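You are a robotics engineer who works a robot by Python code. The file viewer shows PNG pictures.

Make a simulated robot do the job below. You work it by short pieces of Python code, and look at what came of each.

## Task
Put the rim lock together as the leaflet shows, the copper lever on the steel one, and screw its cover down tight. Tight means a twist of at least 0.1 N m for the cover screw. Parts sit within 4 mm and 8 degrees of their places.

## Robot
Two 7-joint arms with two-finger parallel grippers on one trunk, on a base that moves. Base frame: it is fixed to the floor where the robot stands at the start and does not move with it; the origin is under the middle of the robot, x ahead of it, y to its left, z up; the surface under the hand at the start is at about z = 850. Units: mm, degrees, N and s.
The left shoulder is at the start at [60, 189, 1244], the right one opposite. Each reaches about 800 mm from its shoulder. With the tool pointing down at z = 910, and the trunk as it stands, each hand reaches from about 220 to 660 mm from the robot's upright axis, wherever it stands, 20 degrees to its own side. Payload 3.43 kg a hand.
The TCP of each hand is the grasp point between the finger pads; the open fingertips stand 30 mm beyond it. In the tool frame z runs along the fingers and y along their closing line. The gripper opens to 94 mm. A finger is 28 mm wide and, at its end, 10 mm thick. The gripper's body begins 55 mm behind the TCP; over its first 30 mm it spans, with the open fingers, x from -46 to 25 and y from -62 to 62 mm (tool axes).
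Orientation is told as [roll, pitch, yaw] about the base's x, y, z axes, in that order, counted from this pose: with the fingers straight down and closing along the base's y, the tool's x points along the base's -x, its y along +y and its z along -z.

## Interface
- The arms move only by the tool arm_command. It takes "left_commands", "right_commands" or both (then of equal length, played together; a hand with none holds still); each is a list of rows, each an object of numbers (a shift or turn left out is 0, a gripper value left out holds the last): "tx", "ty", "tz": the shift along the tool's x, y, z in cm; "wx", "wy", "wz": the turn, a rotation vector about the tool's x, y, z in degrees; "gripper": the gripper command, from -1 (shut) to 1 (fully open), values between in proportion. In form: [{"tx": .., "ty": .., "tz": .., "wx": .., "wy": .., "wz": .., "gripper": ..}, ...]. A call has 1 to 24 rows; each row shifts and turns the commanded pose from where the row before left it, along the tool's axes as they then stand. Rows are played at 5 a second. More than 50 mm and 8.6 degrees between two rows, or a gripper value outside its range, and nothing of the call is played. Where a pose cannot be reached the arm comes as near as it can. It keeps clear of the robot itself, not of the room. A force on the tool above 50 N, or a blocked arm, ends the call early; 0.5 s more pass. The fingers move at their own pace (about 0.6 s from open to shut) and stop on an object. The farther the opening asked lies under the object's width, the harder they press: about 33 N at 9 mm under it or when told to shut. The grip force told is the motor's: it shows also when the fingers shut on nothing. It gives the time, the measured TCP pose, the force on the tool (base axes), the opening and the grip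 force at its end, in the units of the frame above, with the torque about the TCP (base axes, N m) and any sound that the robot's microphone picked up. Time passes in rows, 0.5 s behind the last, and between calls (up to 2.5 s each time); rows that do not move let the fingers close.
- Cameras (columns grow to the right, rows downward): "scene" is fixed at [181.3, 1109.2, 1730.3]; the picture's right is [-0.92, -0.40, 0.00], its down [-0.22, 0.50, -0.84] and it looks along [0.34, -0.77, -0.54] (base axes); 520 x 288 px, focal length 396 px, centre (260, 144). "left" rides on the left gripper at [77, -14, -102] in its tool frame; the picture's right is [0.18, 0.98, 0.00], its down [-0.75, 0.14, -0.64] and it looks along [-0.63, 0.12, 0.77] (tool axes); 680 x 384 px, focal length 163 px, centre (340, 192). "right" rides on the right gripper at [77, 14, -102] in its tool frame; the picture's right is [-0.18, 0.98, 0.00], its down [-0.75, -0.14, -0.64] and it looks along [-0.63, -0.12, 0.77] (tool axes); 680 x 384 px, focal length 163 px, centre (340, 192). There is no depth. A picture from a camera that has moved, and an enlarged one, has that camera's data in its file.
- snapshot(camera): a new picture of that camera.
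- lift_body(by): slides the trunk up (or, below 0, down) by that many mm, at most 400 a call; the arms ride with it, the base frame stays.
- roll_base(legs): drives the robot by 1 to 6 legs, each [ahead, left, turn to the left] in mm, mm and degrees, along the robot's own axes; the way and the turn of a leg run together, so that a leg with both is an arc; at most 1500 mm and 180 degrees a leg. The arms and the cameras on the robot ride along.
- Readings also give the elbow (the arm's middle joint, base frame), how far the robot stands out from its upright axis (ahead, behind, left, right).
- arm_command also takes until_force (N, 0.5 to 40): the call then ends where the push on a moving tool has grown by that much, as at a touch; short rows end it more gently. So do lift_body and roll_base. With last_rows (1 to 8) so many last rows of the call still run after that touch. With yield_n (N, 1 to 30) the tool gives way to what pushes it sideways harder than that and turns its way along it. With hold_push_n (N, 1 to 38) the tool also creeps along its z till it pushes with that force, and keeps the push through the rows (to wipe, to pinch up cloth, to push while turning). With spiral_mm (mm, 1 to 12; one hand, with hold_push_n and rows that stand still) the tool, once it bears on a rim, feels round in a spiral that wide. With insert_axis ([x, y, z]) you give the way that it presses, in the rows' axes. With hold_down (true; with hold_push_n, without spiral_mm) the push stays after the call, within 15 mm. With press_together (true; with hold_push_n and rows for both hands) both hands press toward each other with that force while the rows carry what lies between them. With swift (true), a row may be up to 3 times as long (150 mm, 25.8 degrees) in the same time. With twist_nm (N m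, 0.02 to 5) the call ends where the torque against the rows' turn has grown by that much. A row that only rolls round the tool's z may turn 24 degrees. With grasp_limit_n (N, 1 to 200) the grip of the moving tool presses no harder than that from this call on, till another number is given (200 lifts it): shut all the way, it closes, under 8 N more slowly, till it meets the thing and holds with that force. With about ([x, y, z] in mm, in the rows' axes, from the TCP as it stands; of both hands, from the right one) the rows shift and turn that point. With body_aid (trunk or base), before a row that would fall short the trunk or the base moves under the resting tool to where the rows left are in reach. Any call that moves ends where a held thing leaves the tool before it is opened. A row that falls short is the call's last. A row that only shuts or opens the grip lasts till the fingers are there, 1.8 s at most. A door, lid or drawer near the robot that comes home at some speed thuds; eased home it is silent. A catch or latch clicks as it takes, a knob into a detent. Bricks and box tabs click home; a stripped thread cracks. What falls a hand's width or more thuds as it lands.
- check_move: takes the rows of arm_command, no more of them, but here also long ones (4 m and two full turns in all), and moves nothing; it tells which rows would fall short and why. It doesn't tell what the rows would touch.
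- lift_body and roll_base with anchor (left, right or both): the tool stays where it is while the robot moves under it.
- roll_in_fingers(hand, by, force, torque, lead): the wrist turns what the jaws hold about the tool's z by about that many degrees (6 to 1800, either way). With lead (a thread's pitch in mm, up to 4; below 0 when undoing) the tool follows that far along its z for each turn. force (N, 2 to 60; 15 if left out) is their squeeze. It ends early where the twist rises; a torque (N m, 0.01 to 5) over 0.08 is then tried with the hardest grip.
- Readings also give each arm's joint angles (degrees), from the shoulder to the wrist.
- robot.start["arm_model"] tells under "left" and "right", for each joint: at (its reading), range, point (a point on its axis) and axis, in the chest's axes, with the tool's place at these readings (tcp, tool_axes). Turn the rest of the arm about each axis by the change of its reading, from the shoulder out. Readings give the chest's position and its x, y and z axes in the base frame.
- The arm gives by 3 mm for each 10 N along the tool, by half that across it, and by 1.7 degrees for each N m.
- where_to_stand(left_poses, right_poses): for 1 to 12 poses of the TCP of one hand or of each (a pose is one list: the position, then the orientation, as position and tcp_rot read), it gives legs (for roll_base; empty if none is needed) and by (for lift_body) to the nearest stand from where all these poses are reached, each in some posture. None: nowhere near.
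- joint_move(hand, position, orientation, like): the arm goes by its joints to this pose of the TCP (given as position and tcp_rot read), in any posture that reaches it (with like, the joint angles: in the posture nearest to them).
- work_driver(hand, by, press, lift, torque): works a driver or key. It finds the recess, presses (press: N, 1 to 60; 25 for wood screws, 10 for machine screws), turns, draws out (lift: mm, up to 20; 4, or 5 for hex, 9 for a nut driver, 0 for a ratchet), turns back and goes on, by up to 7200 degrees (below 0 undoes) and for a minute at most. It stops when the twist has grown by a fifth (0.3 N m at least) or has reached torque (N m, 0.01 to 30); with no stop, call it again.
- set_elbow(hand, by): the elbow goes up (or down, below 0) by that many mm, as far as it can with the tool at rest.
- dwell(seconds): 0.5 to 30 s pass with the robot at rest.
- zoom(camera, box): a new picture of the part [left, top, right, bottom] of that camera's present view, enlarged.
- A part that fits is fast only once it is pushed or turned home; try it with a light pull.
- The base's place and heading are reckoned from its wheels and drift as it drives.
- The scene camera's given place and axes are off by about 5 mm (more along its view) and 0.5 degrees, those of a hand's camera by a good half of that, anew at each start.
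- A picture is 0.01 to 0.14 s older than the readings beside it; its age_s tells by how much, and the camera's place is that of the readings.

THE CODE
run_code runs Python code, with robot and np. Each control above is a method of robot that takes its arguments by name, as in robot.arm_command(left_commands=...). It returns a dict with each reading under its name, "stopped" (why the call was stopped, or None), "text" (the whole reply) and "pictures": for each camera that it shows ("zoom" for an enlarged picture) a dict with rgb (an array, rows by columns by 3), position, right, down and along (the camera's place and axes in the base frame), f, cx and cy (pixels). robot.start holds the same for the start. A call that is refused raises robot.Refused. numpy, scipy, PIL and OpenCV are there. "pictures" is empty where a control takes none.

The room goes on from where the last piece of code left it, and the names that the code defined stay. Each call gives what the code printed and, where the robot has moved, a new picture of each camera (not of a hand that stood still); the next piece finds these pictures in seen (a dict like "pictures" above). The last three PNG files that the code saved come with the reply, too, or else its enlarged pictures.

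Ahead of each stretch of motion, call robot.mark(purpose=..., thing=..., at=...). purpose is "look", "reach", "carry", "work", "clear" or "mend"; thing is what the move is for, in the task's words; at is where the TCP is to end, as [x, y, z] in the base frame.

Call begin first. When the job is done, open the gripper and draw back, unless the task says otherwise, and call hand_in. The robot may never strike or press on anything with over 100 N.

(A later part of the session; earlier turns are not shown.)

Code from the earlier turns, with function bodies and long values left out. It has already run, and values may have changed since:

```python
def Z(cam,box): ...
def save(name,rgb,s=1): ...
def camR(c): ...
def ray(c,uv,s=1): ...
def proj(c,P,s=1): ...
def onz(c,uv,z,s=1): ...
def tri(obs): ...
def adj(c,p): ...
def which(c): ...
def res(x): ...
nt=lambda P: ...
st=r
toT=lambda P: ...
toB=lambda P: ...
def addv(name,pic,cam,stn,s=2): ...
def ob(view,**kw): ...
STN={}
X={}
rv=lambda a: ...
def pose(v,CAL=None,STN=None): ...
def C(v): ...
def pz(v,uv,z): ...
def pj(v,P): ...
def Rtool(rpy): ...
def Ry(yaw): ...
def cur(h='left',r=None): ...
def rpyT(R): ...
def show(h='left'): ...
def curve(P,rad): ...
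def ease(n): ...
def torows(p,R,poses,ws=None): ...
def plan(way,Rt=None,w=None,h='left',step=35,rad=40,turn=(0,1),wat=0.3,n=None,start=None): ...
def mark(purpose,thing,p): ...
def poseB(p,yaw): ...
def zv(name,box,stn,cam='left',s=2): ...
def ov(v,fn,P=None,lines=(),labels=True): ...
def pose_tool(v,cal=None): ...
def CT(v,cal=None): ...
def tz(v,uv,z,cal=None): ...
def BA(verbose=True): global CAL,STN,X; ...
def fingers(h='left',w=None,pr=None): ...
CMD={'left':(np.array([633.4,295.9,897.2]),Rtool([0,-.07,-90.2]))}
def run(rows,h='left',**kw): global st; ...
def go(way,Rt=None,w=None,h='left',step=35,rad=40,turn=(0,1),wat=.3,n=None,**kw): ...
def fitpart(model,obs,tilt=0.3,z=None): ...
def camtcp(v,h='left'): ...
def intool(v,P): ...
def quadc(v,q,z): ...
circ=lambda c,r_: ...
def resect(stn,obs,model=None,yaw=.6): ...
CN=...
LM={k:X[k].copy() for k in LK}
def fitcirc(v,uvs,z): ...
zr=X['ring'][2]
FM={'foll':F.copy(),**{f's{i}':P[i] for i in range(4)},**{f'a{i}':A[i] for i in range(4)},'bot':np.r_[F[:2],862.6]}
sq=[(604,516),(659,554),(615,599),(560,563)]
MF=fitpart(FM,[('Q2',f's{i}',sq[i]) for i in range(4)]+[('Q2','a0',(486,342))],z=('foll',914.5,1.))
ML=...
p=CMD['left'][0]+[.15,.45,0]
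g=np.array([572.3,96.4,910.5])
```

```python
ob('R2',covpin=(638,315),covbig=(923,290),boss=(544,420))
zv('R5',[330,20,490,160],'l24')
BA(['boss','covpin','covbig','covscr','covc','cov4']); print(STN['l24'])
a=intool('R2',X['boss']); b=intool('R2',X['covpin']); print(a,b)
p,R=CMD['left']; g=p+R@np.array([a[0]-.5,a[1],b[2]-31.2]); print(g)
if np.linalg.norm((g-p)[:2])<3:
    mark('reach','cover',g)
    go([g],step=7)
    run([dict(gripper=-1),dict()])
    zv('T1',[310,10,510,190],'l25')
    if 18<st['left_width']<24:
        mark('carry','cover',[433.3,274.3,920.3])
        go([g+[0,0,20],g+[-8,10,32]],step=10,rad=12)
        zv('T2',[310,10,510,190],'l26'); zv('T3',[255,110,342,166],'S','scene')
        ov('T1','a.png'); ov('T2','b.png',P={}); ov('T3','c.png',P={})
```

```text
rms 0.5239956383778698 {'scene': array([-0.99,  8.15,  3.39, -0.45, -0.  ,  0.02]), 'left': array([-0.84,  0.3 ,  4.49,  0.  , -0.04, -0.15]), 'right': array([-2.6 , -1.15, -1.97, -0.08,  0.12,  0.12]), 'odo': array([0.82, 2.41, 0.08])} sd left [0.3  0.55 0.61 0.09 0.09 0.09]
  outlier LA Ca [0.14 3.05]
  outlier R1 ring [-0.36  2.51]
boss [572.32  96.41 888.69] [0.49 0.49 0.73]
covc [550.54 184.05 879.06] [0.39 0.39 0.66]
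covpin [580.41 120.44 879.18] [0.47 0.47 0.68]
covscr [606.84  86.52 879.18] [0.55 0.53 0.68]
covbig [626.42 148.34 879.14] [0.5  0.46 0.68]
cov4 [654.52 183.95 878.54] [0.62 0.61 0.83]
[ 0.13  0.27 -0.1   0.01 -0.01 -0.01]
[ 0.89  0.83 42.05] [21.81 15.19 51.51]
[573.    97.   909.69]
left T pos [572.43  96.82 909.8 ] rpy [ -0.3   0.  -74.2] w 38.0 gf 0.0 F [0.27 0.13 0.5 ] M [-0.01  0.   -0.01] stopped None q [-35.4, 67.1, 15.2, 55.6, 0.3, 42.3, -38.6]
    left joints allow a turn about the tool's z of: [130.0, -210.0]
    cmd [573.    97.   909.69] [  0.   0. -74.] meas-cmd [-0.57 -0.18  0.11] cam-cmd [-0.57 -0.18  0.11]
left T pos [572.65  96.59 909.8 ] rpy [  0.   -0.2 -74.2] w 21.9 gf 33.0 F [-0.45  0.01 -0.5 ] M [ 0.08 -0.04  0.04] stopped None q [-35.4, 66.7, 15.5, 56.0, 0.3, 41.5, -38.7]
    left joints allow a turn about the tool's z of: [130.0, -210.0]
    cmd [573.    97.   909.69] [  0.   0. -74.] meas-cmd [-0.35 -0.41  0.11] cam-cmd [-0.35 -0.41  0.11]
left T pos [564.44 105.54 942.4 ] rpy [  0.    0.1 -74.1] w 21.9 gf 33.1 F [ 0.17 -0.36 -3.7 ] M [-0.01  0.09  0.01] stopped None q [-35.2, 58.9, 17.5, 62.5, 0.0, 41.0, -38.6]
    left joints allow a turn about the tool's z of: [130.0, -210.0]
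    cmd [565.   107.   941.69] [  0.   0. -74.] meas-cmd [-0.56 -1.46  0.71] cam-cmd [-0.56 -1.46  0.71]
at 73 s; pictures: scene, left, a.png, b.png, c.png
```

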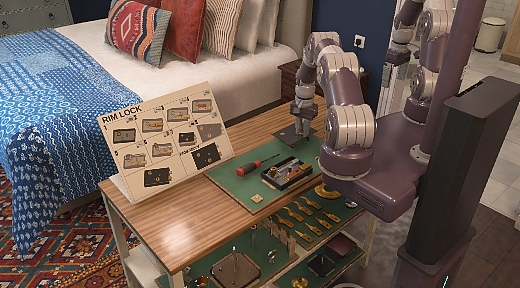

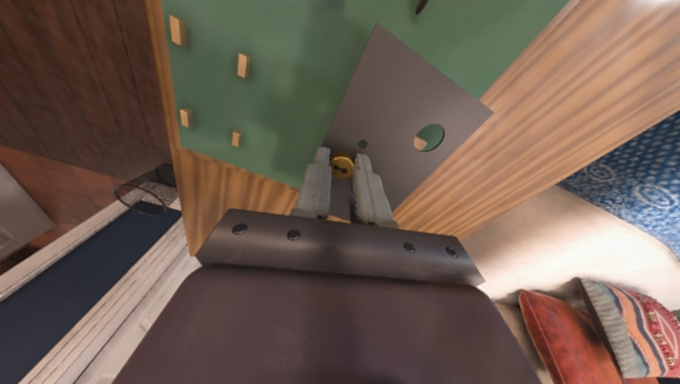

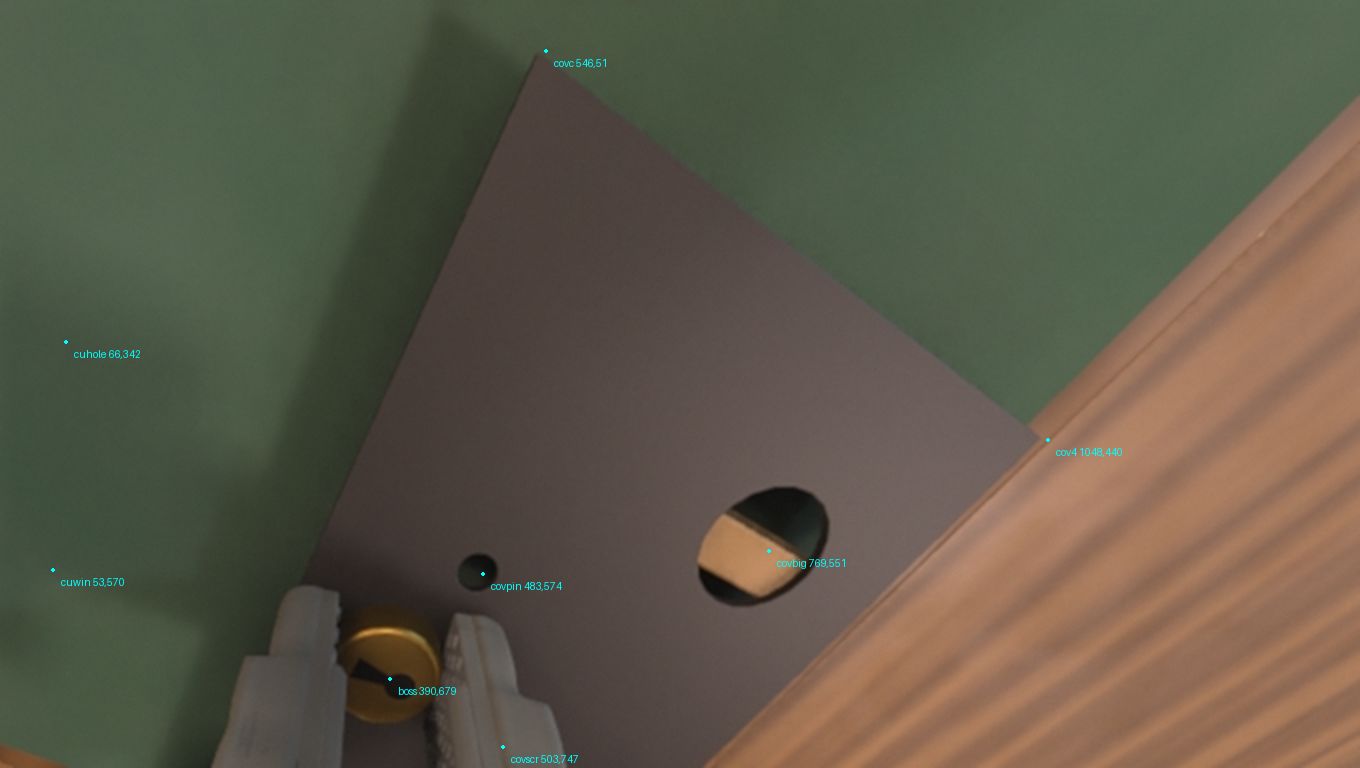

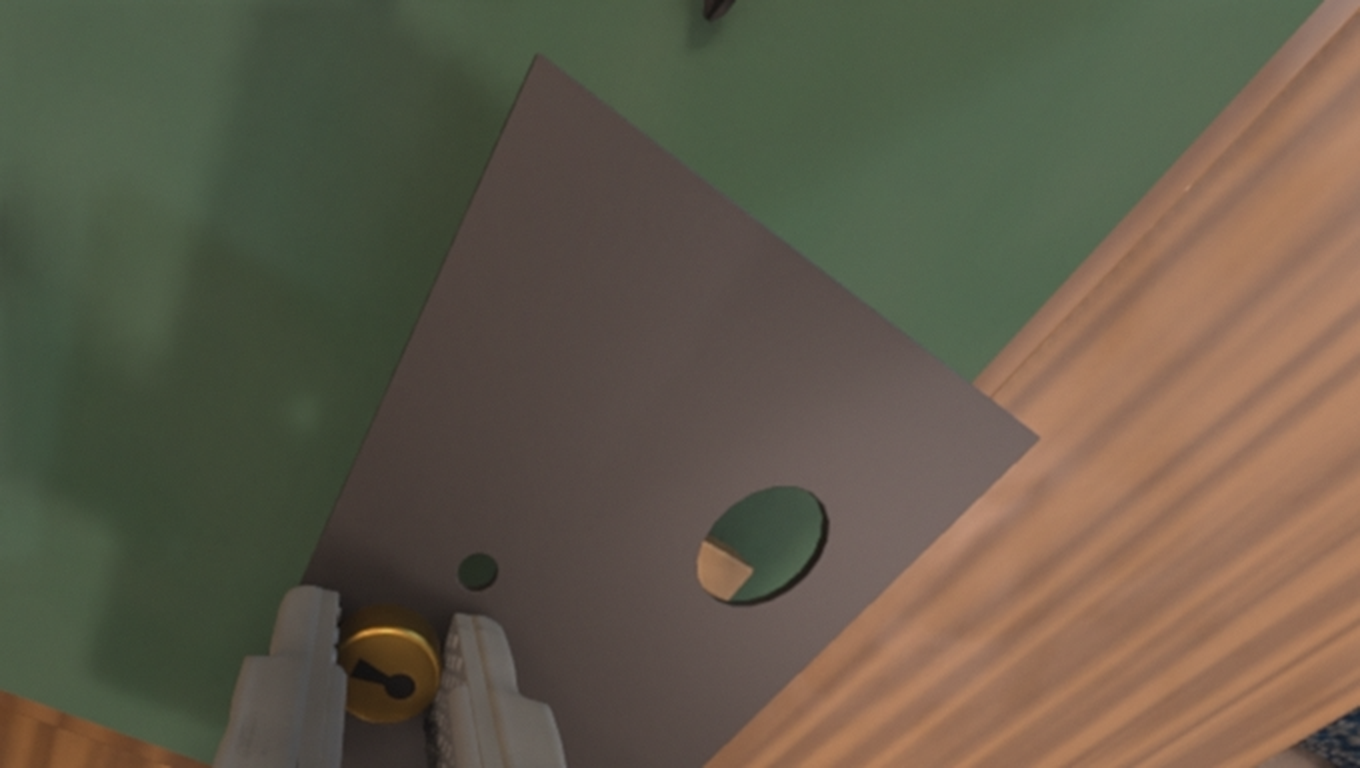

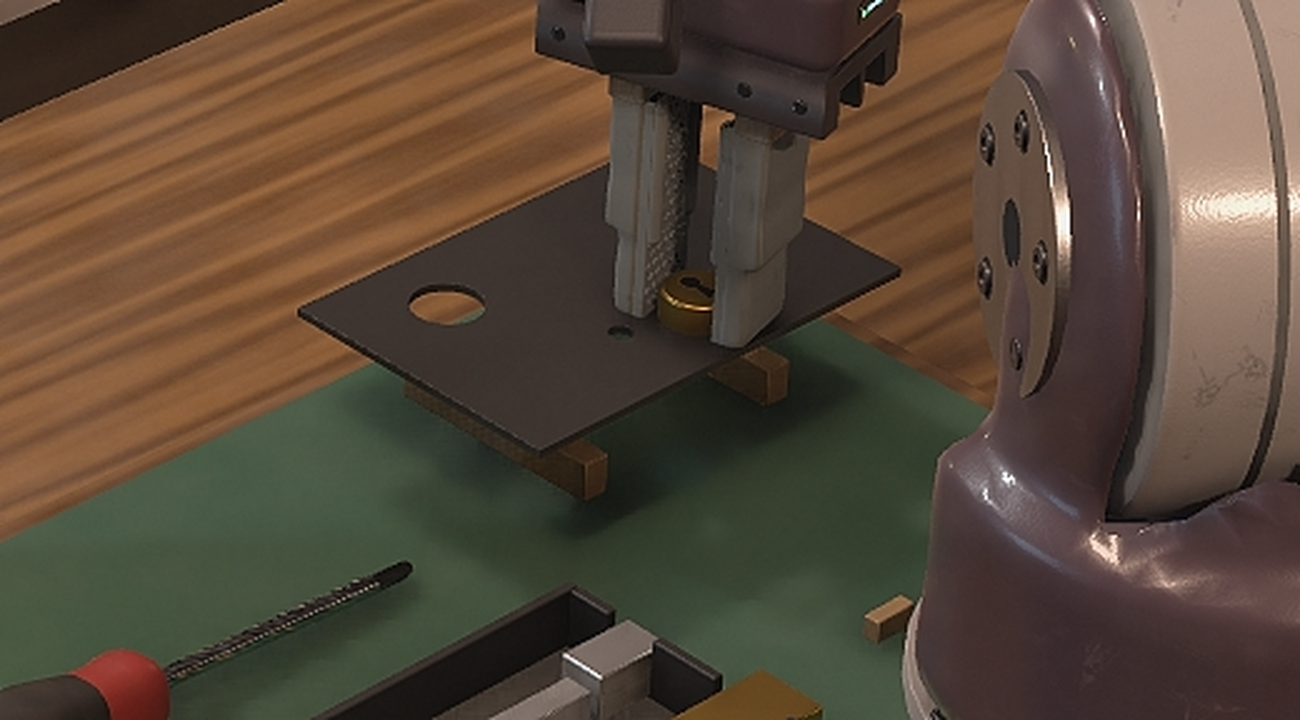

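```python
q=g+[-139.1,177.9,0]
go([[q[0]+60,q[1]-76,954],[q[0],q[1],951],[q[0],q[1],937]],step=25,rad=30)
zv('T4',[310,10,510,190],'l27'); zv('T5',[345,100,459,170],'l27'); zv('T6',[245,143,332,196],'S','scene'); zv('T7',[560,35,680,125],'r2','right')
ov('T4','a.png',P=CN); ov('T5','b.png',P=CN); ov('T6','c.png',P=CN,labels=False)
```

```text
left T pos [433.09 275.29 936.7 ] rpy [  0.    0.1 -74.1] w 21.9 gf 33.3 F [ 0.44 -0.46 -3.  ] M [-0.02  0.1   0.02] stopped None q [-23.6, 28.8, 40.5, 103.7, -0.3, 6.9, -49.8]
    left joints allow a turn about the tool's z of: [120.0, -220.0]
    cmd [433.9 274.9 937. ] [  0.   0. -74.] meas-cmd [-0.8   0.39 -0.3 ] cam-cmd [-0.8   0.39 -0.3 ]
at 76 s; pictures: scene, left, a.png, b.png, c.png
```

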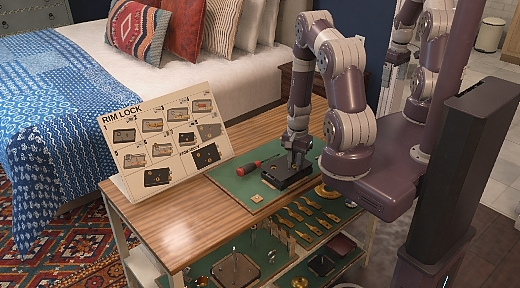

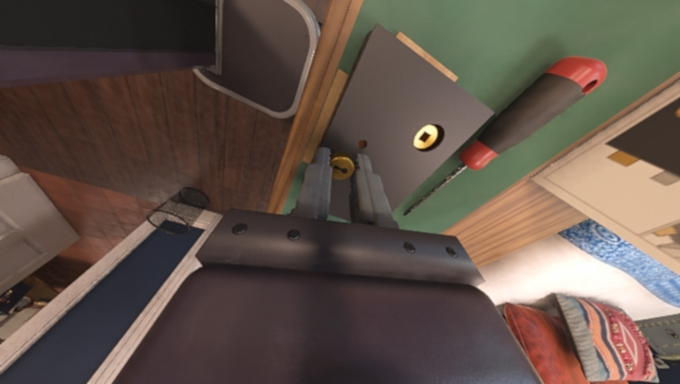

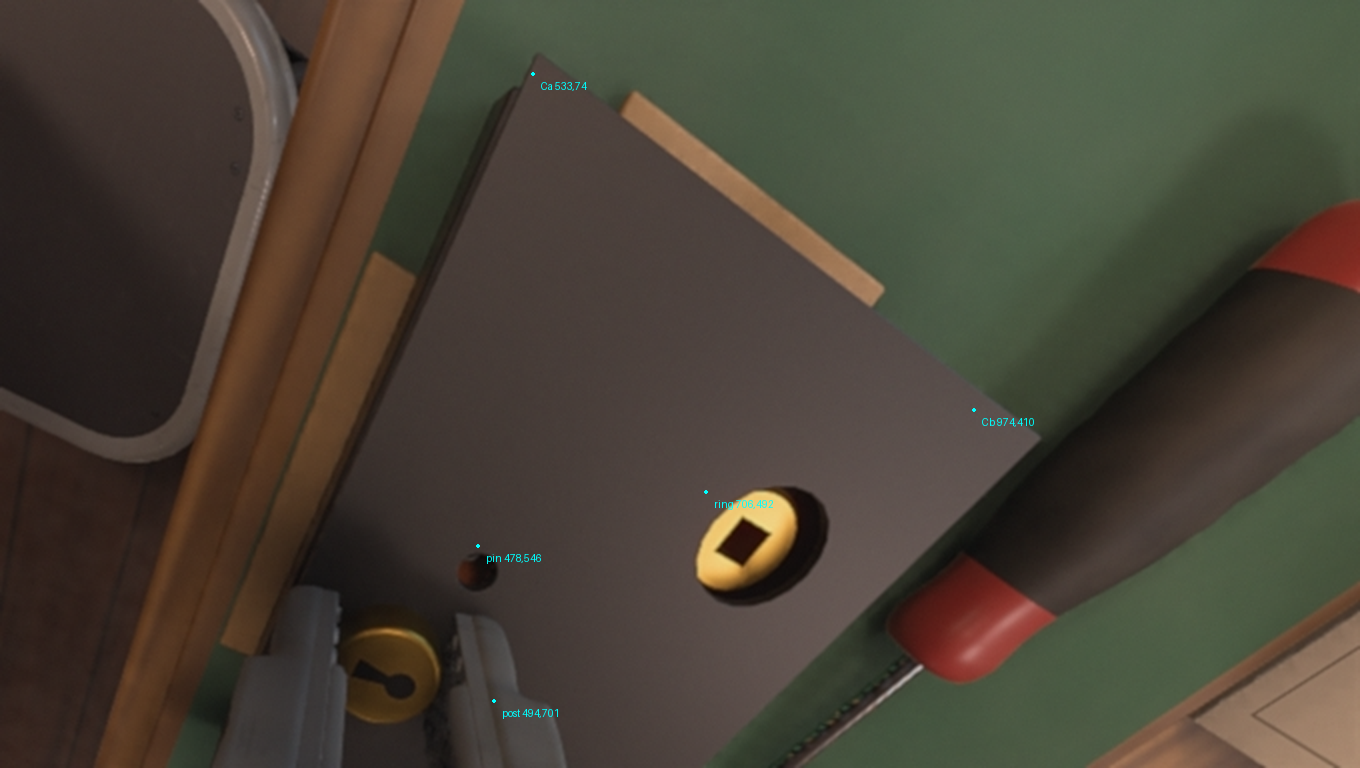

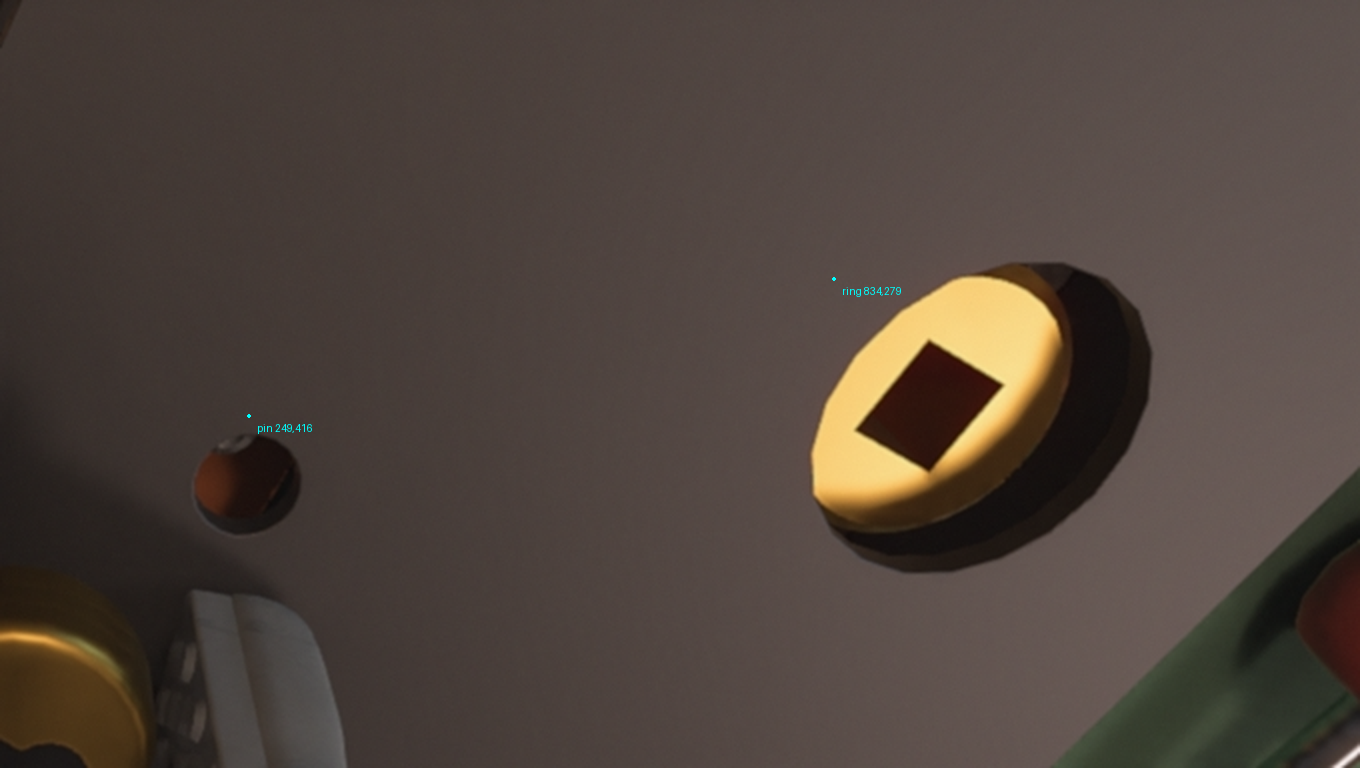

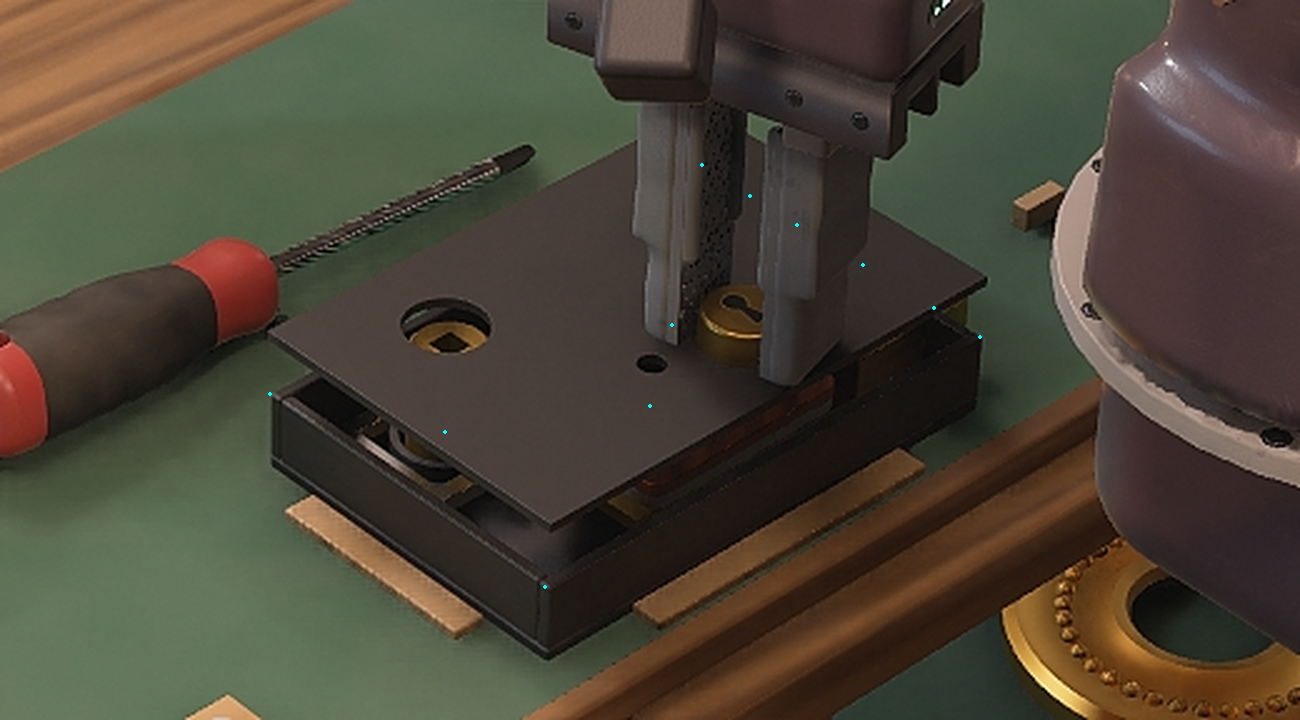

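```python
bA=tri([(C('N3'),(518,19),2),(C('Q3'),(678,51),2),(C('T6'),(456,632),2.5)]); bB=tri([(C('N3'),(858,109),2),(C('Q3'),(914,277),2),(C('T6'),(286,510),2.5)]); print(bA,bB)
zb=(bA[0][2]+bB[0][2])/2
BT=dict(bA=pz('Q3',(678,51),zb),bB=pz('Q3',(914,277),zb),bC=pz('Q3',(432,138),zb),bD=pz('Q3',(291,475),zb)); print(BT)
resect('l27',[('T4','bA',(633,91)),('T4','bB',(886,289)),('T4','bC',(373,252)),('T4','bD',(220,644))],BT)
CM={k:X[k].copy() for k in ['boss','covpin','covbig','covscr','covc','cov2','cov3','cov4']}; CM['cov4'][2]=879.1
CM['cov4']=pz('R2',(1190,174),879.1); print(CM['cov4'])
resect('l25',[('T1','covc',(540,54)),('T1','cov4',(1043,440)),('T1','covpin',(477,572)),('T1','covbig',(762,549))],CM)
dzc=pose('T1')[0][2]-879.13; zc=pose('T5')[0][2]-dzc; print(dzc,zc)
big=fitcirc('T5',[(811,455),(1152,355),(1062,263),(908,572),(853,360),(900,312),(1098,489),(1042,537),(1140,308),(830,530)],zc)
sm=fitcirc('T5',[(193,487),(301,480),(250,434),(244,535),(208,450),(286,518)],zc)
fo=quadc('T5',[(929,340),(1004,384),(930,472),(855,430)],895.86+4.0)
print('big',big,'foll',fo,'ring',CN['ring']); print('small',sm,'pin',CN['pin'])
print('corners',pz('T4',(540,54),zc),CN['Ca'],pz('T4',(1042,437),zc),CN['Cb'])
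print('scene',[pz('T6',q,zc) for q in [(552,524),(268,333),(988,279),(446,325),(652,364)]],[pz('T6',q,886.05) for q in [(547,586),(272,395),(982,338)]],pz('T6',(449,343),899.9))
zv('T8',[348,132,378,152],'l27'); ov('T8','a.png',P={},lines=[circ(sm[0],sm[1]),circ(CN['pin'],2),circ(CN['pin']-[0,0,2],3.2)]); ov('T7','b.png',P=CN,labels=False)
```

```text
(array([432.  , 373.39, 865.76]), array([0.66, 0.86, 0.25])) (array([495.24, 373.62, 866.15]), array([0.31, 0.43, 0.14]))
{'bA': array([432.87, 373.55, 865.96]), 'bB': array([495.76, 373.6 , 865.96]), 'bC': array([402.53, 332.69, 865.96]), 'bD': array([402.36, 237.54, 865.96])}
resect [1.83 1.88 0.29 0.01 0.01 0.1 ] res [ 0.88 -0.57 -0.61 -0.52  0.2   1.39 -0.68 -0.37]
[653.02 184.09 879.1 ]
resect [ 0.73  0.45  0.16 -0.03  0.03  0.13] res [ 0.12 -0.69 -1.6  -1.21  0.58  0.88  1.07  1.5 ]
128.3944503313288 906.6373380362664
big (array([487.11, 327.81, 906.64]), np.float64(11.731856173555038), np.float64(0.14965983423023843)) foll [487.21 326.42 899.86] ring [487.4  326.   871.31]
small (array([441.69, 299.78, 906.64]), np.float64(4.042927131397095), np.float64(0.0990193336306433)) pin [441.26 298.4  892.67]
corners [412.03 363.03 906.64] [412.35 362.27 886.06] [514.6  363.61 906.64] [514.44 362.1  886.08]
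scene [array([410.72, 362.34, 906.64]), array([513.78, 363.45, 906.64]), array([409.81, 208.7 , 906.64]), array([486.67, 327.14, 906.64]), array([440.61, 299.22, 906.64])] [array([412.31, 361.68, 886.05]), array([513.97, 361.92, 886.05]), array([411.39, 207.04, 886.05])] [487.11 325.53 899.9 ]
at 76 s; pictures: a.png, b.png
```

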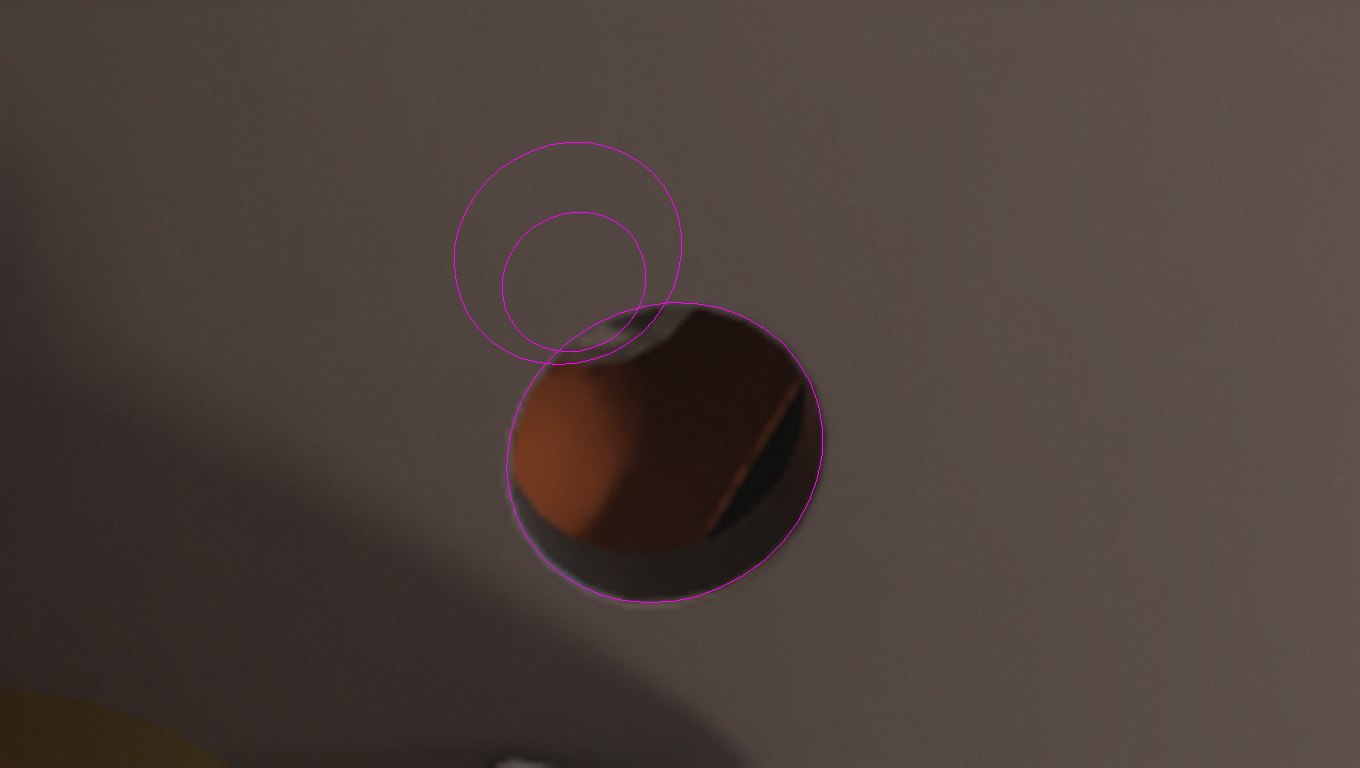

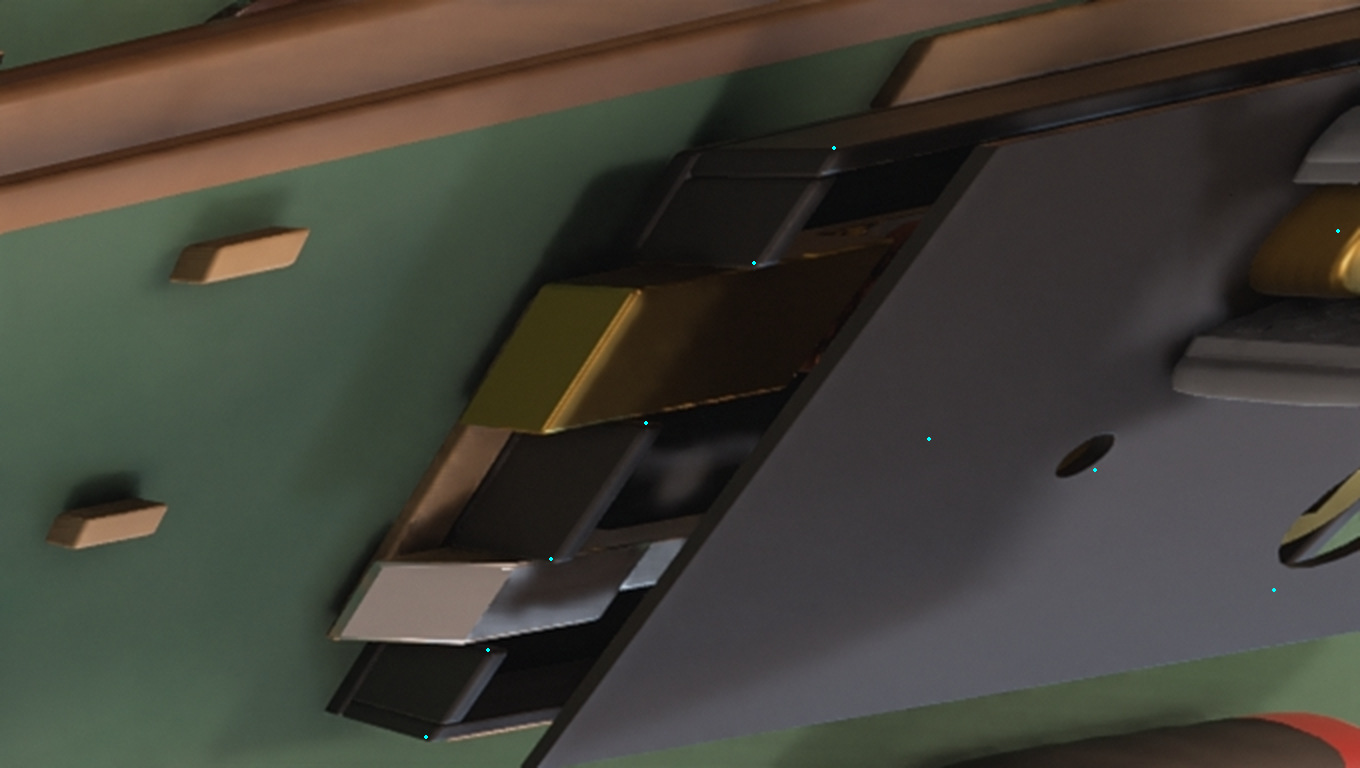

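```python
print(pz('T7',(997,145),zc),pz('T7',(839,149),886.05),pz('T7',(1085,456),zc),CN['post'])
p=CMD['left'][0]+[.3,-1.45,0]
mark('carry','cover',[p[0],p[1],919.6])
go([[p[0],p[1],935],[p[0],p[1],916.5]],step=3.2,rad=1,until_force=6)
zv('U1',[310,10,510,190],'l28'); zv('U2',[245,143,332,196],'S','scene'); zv('U3',[560,35,680,125],'r2','right'); print(camtcp('U1'))
ov('U1','a.png',P={});ov('U2','b.png',P={});ov('U3','c.png',P={})
```

```text
[411.62 207.16 906.64] [412.15 207.98 886.05] [468.3  266.27 906.64] [467.79 264.19 886.61]
left T pos [435.2  273.41 921.  ] rpy [ -0.    0.1 -74.2] w 21.9 gf 32.8 F [-0.49  0.1  -3.  ] M [-0.03  0.11 -0.01] stopped stopped in row 9 (left hand): the force on the tool changed by as much as was asked; the commanded pose now lies on the row's line, as far along as the tool got q [-23.9, 31.9, 41.2, 101.4, -0.7, 5.4, -49.3]
    left joints allow a turn about the tool's z of: [280.0, -360.0]
    stopped in row 9 (left hand): the force on the tool changed by as much as was asked; the commanded pose now lies on the row's line, as far along as the tool got
    cmd [434.2  273.45 916.5 ] [  0.   0. -74.] meas-cmd [ 1.   -0.04  4.5 ] cam-cmd [ 1.   -0.04  4.5 ]
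[434.01 272.13 920.4 ]
at 78 s; pictures: scene, left, a.png, b.png, c.png
```

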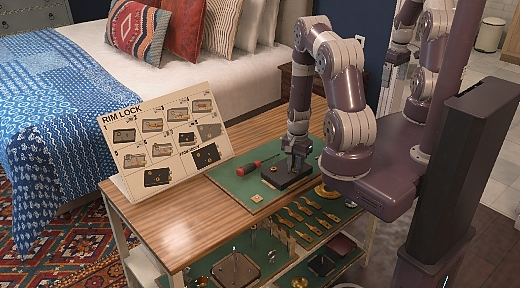

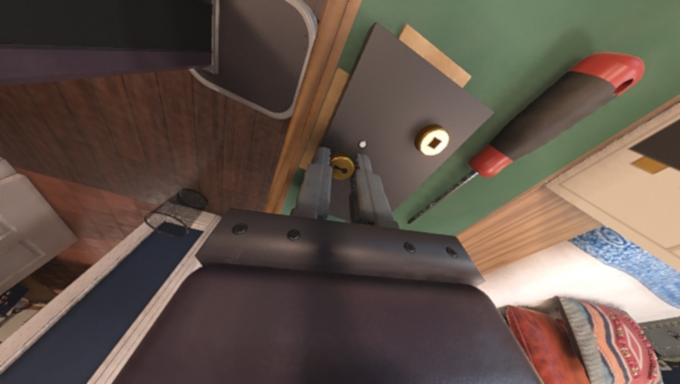

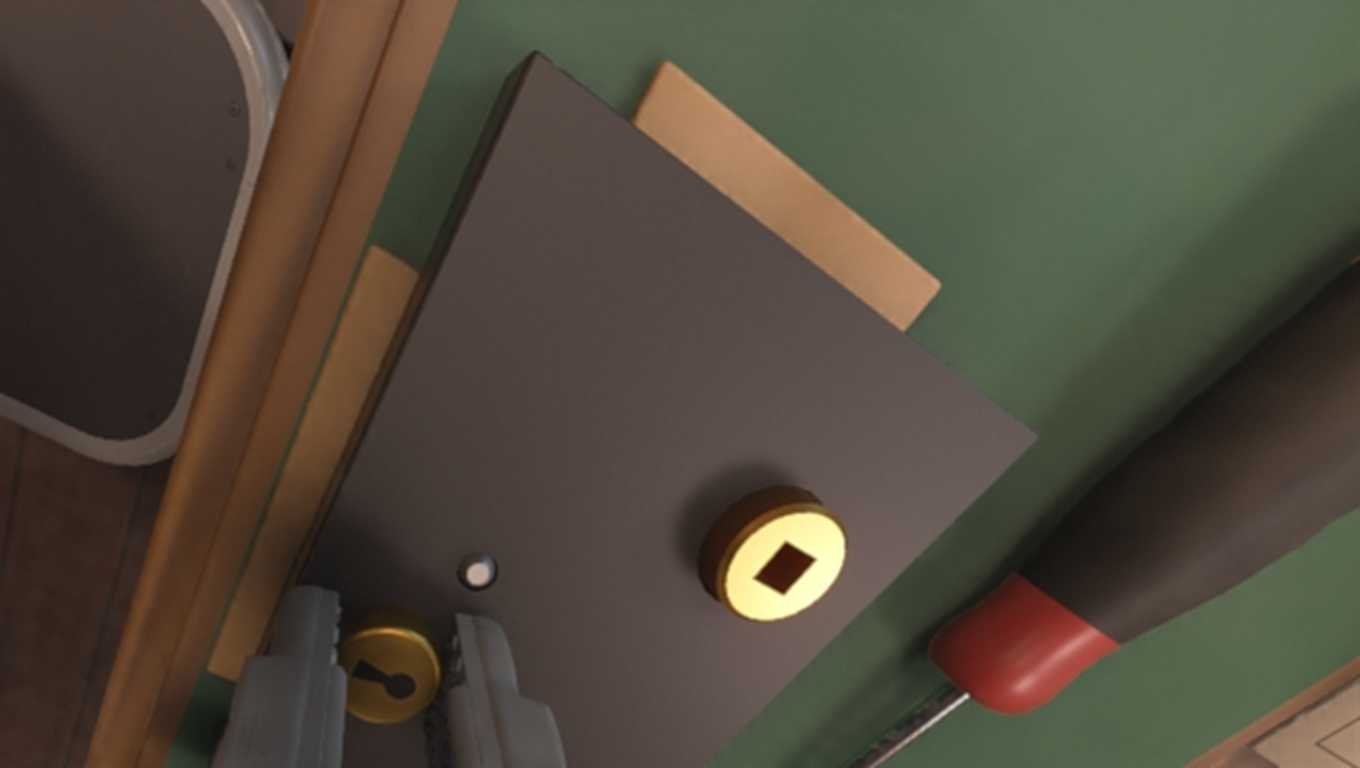

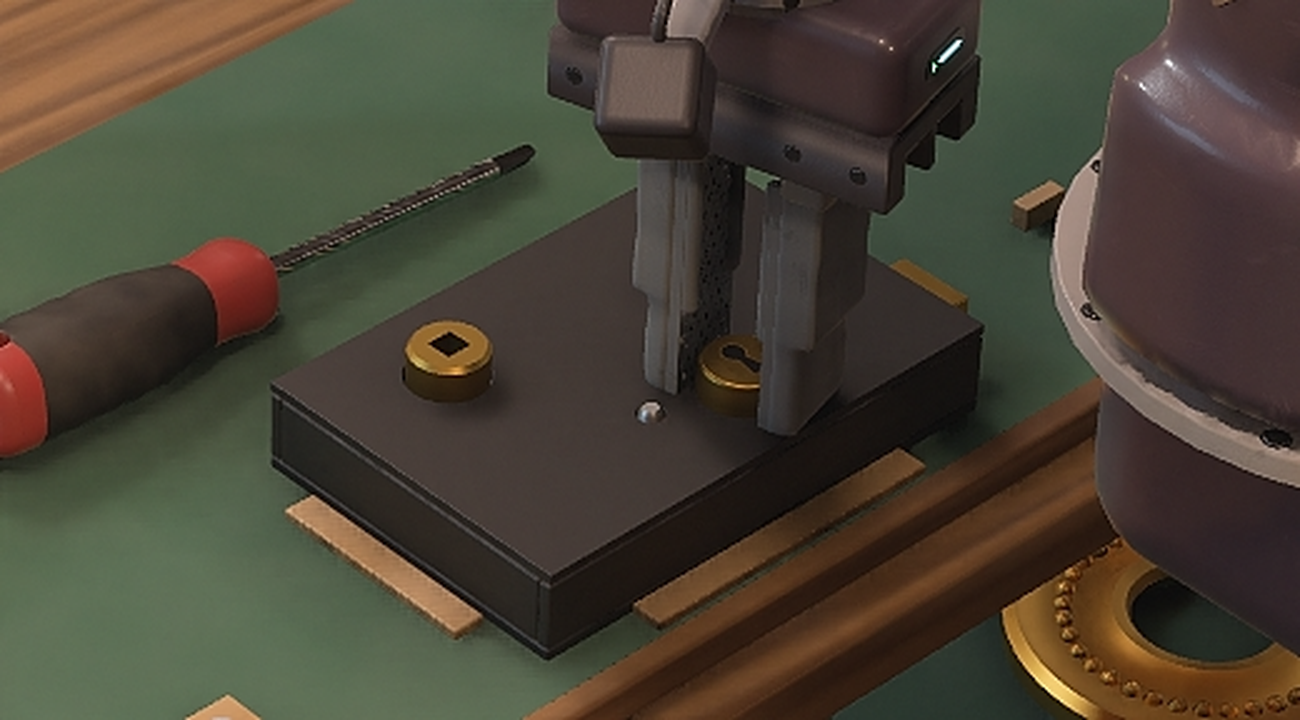

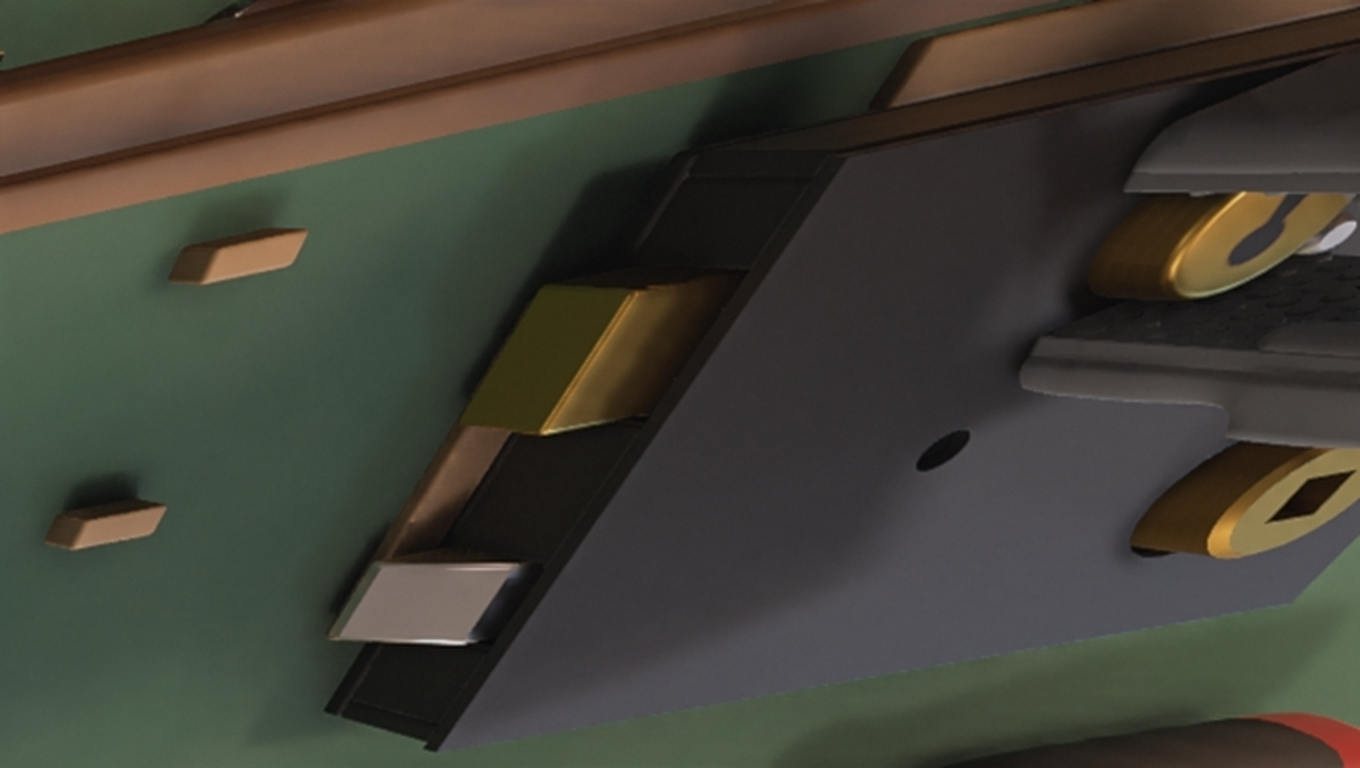

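```python
print(pz('U3',(943,450),889.6),CN['post'],pz('R4',(843,378),886.6))
CMD['left']=(np.array([p[0],p[1],920.6]),CMD['left'][1]); p=CMD['left'][0]
mark('clear','cover',[p[0],p[1],955])
run([dict(tz=.07),dict(gripper=27/47-1)])
g=np.array([432.9,449.45,902])
mark('reach','cover screw',g)
go([[p[0],p[1],962],[g[0],g[1],962],[g[0],g[1],918]],-38,26,step=28,rad=25,turn=(.2,.9))
zv('W1',[290,110,404,190],'l29'); zv('W2',[245,143,332,196],'S','scene'); zv('W3',[242,180,274,208],'S','scene')
ov('W1','a.png');ov('W2','b.png',P={});ov('W3','c.png',P={})
```

```text
[469.11 264.35 889.6 ] [467.79 264.19 886.61] [468.28 265.06 886.6 ]
left T pos [434.04 273.53 918.2 ] rpy [ -0.    0.1 -74.2] w 26.9 gf 0.0 F [ 0.14  0.18 -0.3 ] M [-0.   -0.02 -0.01] stopped None q [-23.8, 32.1, 41.4, 101.3, -0.9, 5.2, -49.1]
    left joints allow a turn about the tool's z of: [280.0, -360.0]
    cmd [434.2  273.45 919.9 ] [  0.   0. -74.] meas-cmd [-0.16  0.07 -1.7 ] cam-cmd [-0.16  0.07 -1.7 ]
left T pos [432.99 448.68 917.2 ] rpy [ -0.2   0.  -38. ] w 26.9 gf 0.1 F [ 0.08 -0.63  0.7 ] M [-0.02 -0.02  0.  ] stopped None q [10.7, 27.7, 47.3, 102.4, 3.0, 2.7, -51.3]
    left joints allow a turn about the tool's z of: [280.0, -360.0]
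    cmd [432.9  449.45 918.  ] [  0.   0. -38.] meas-cmd [ 0.09 -0.77 -0.8 ] cam-cmd [ 0.09 -0.77 -0.8 ]
at 83 s; pictures: scene, left, a.png, b.png, c.png
```

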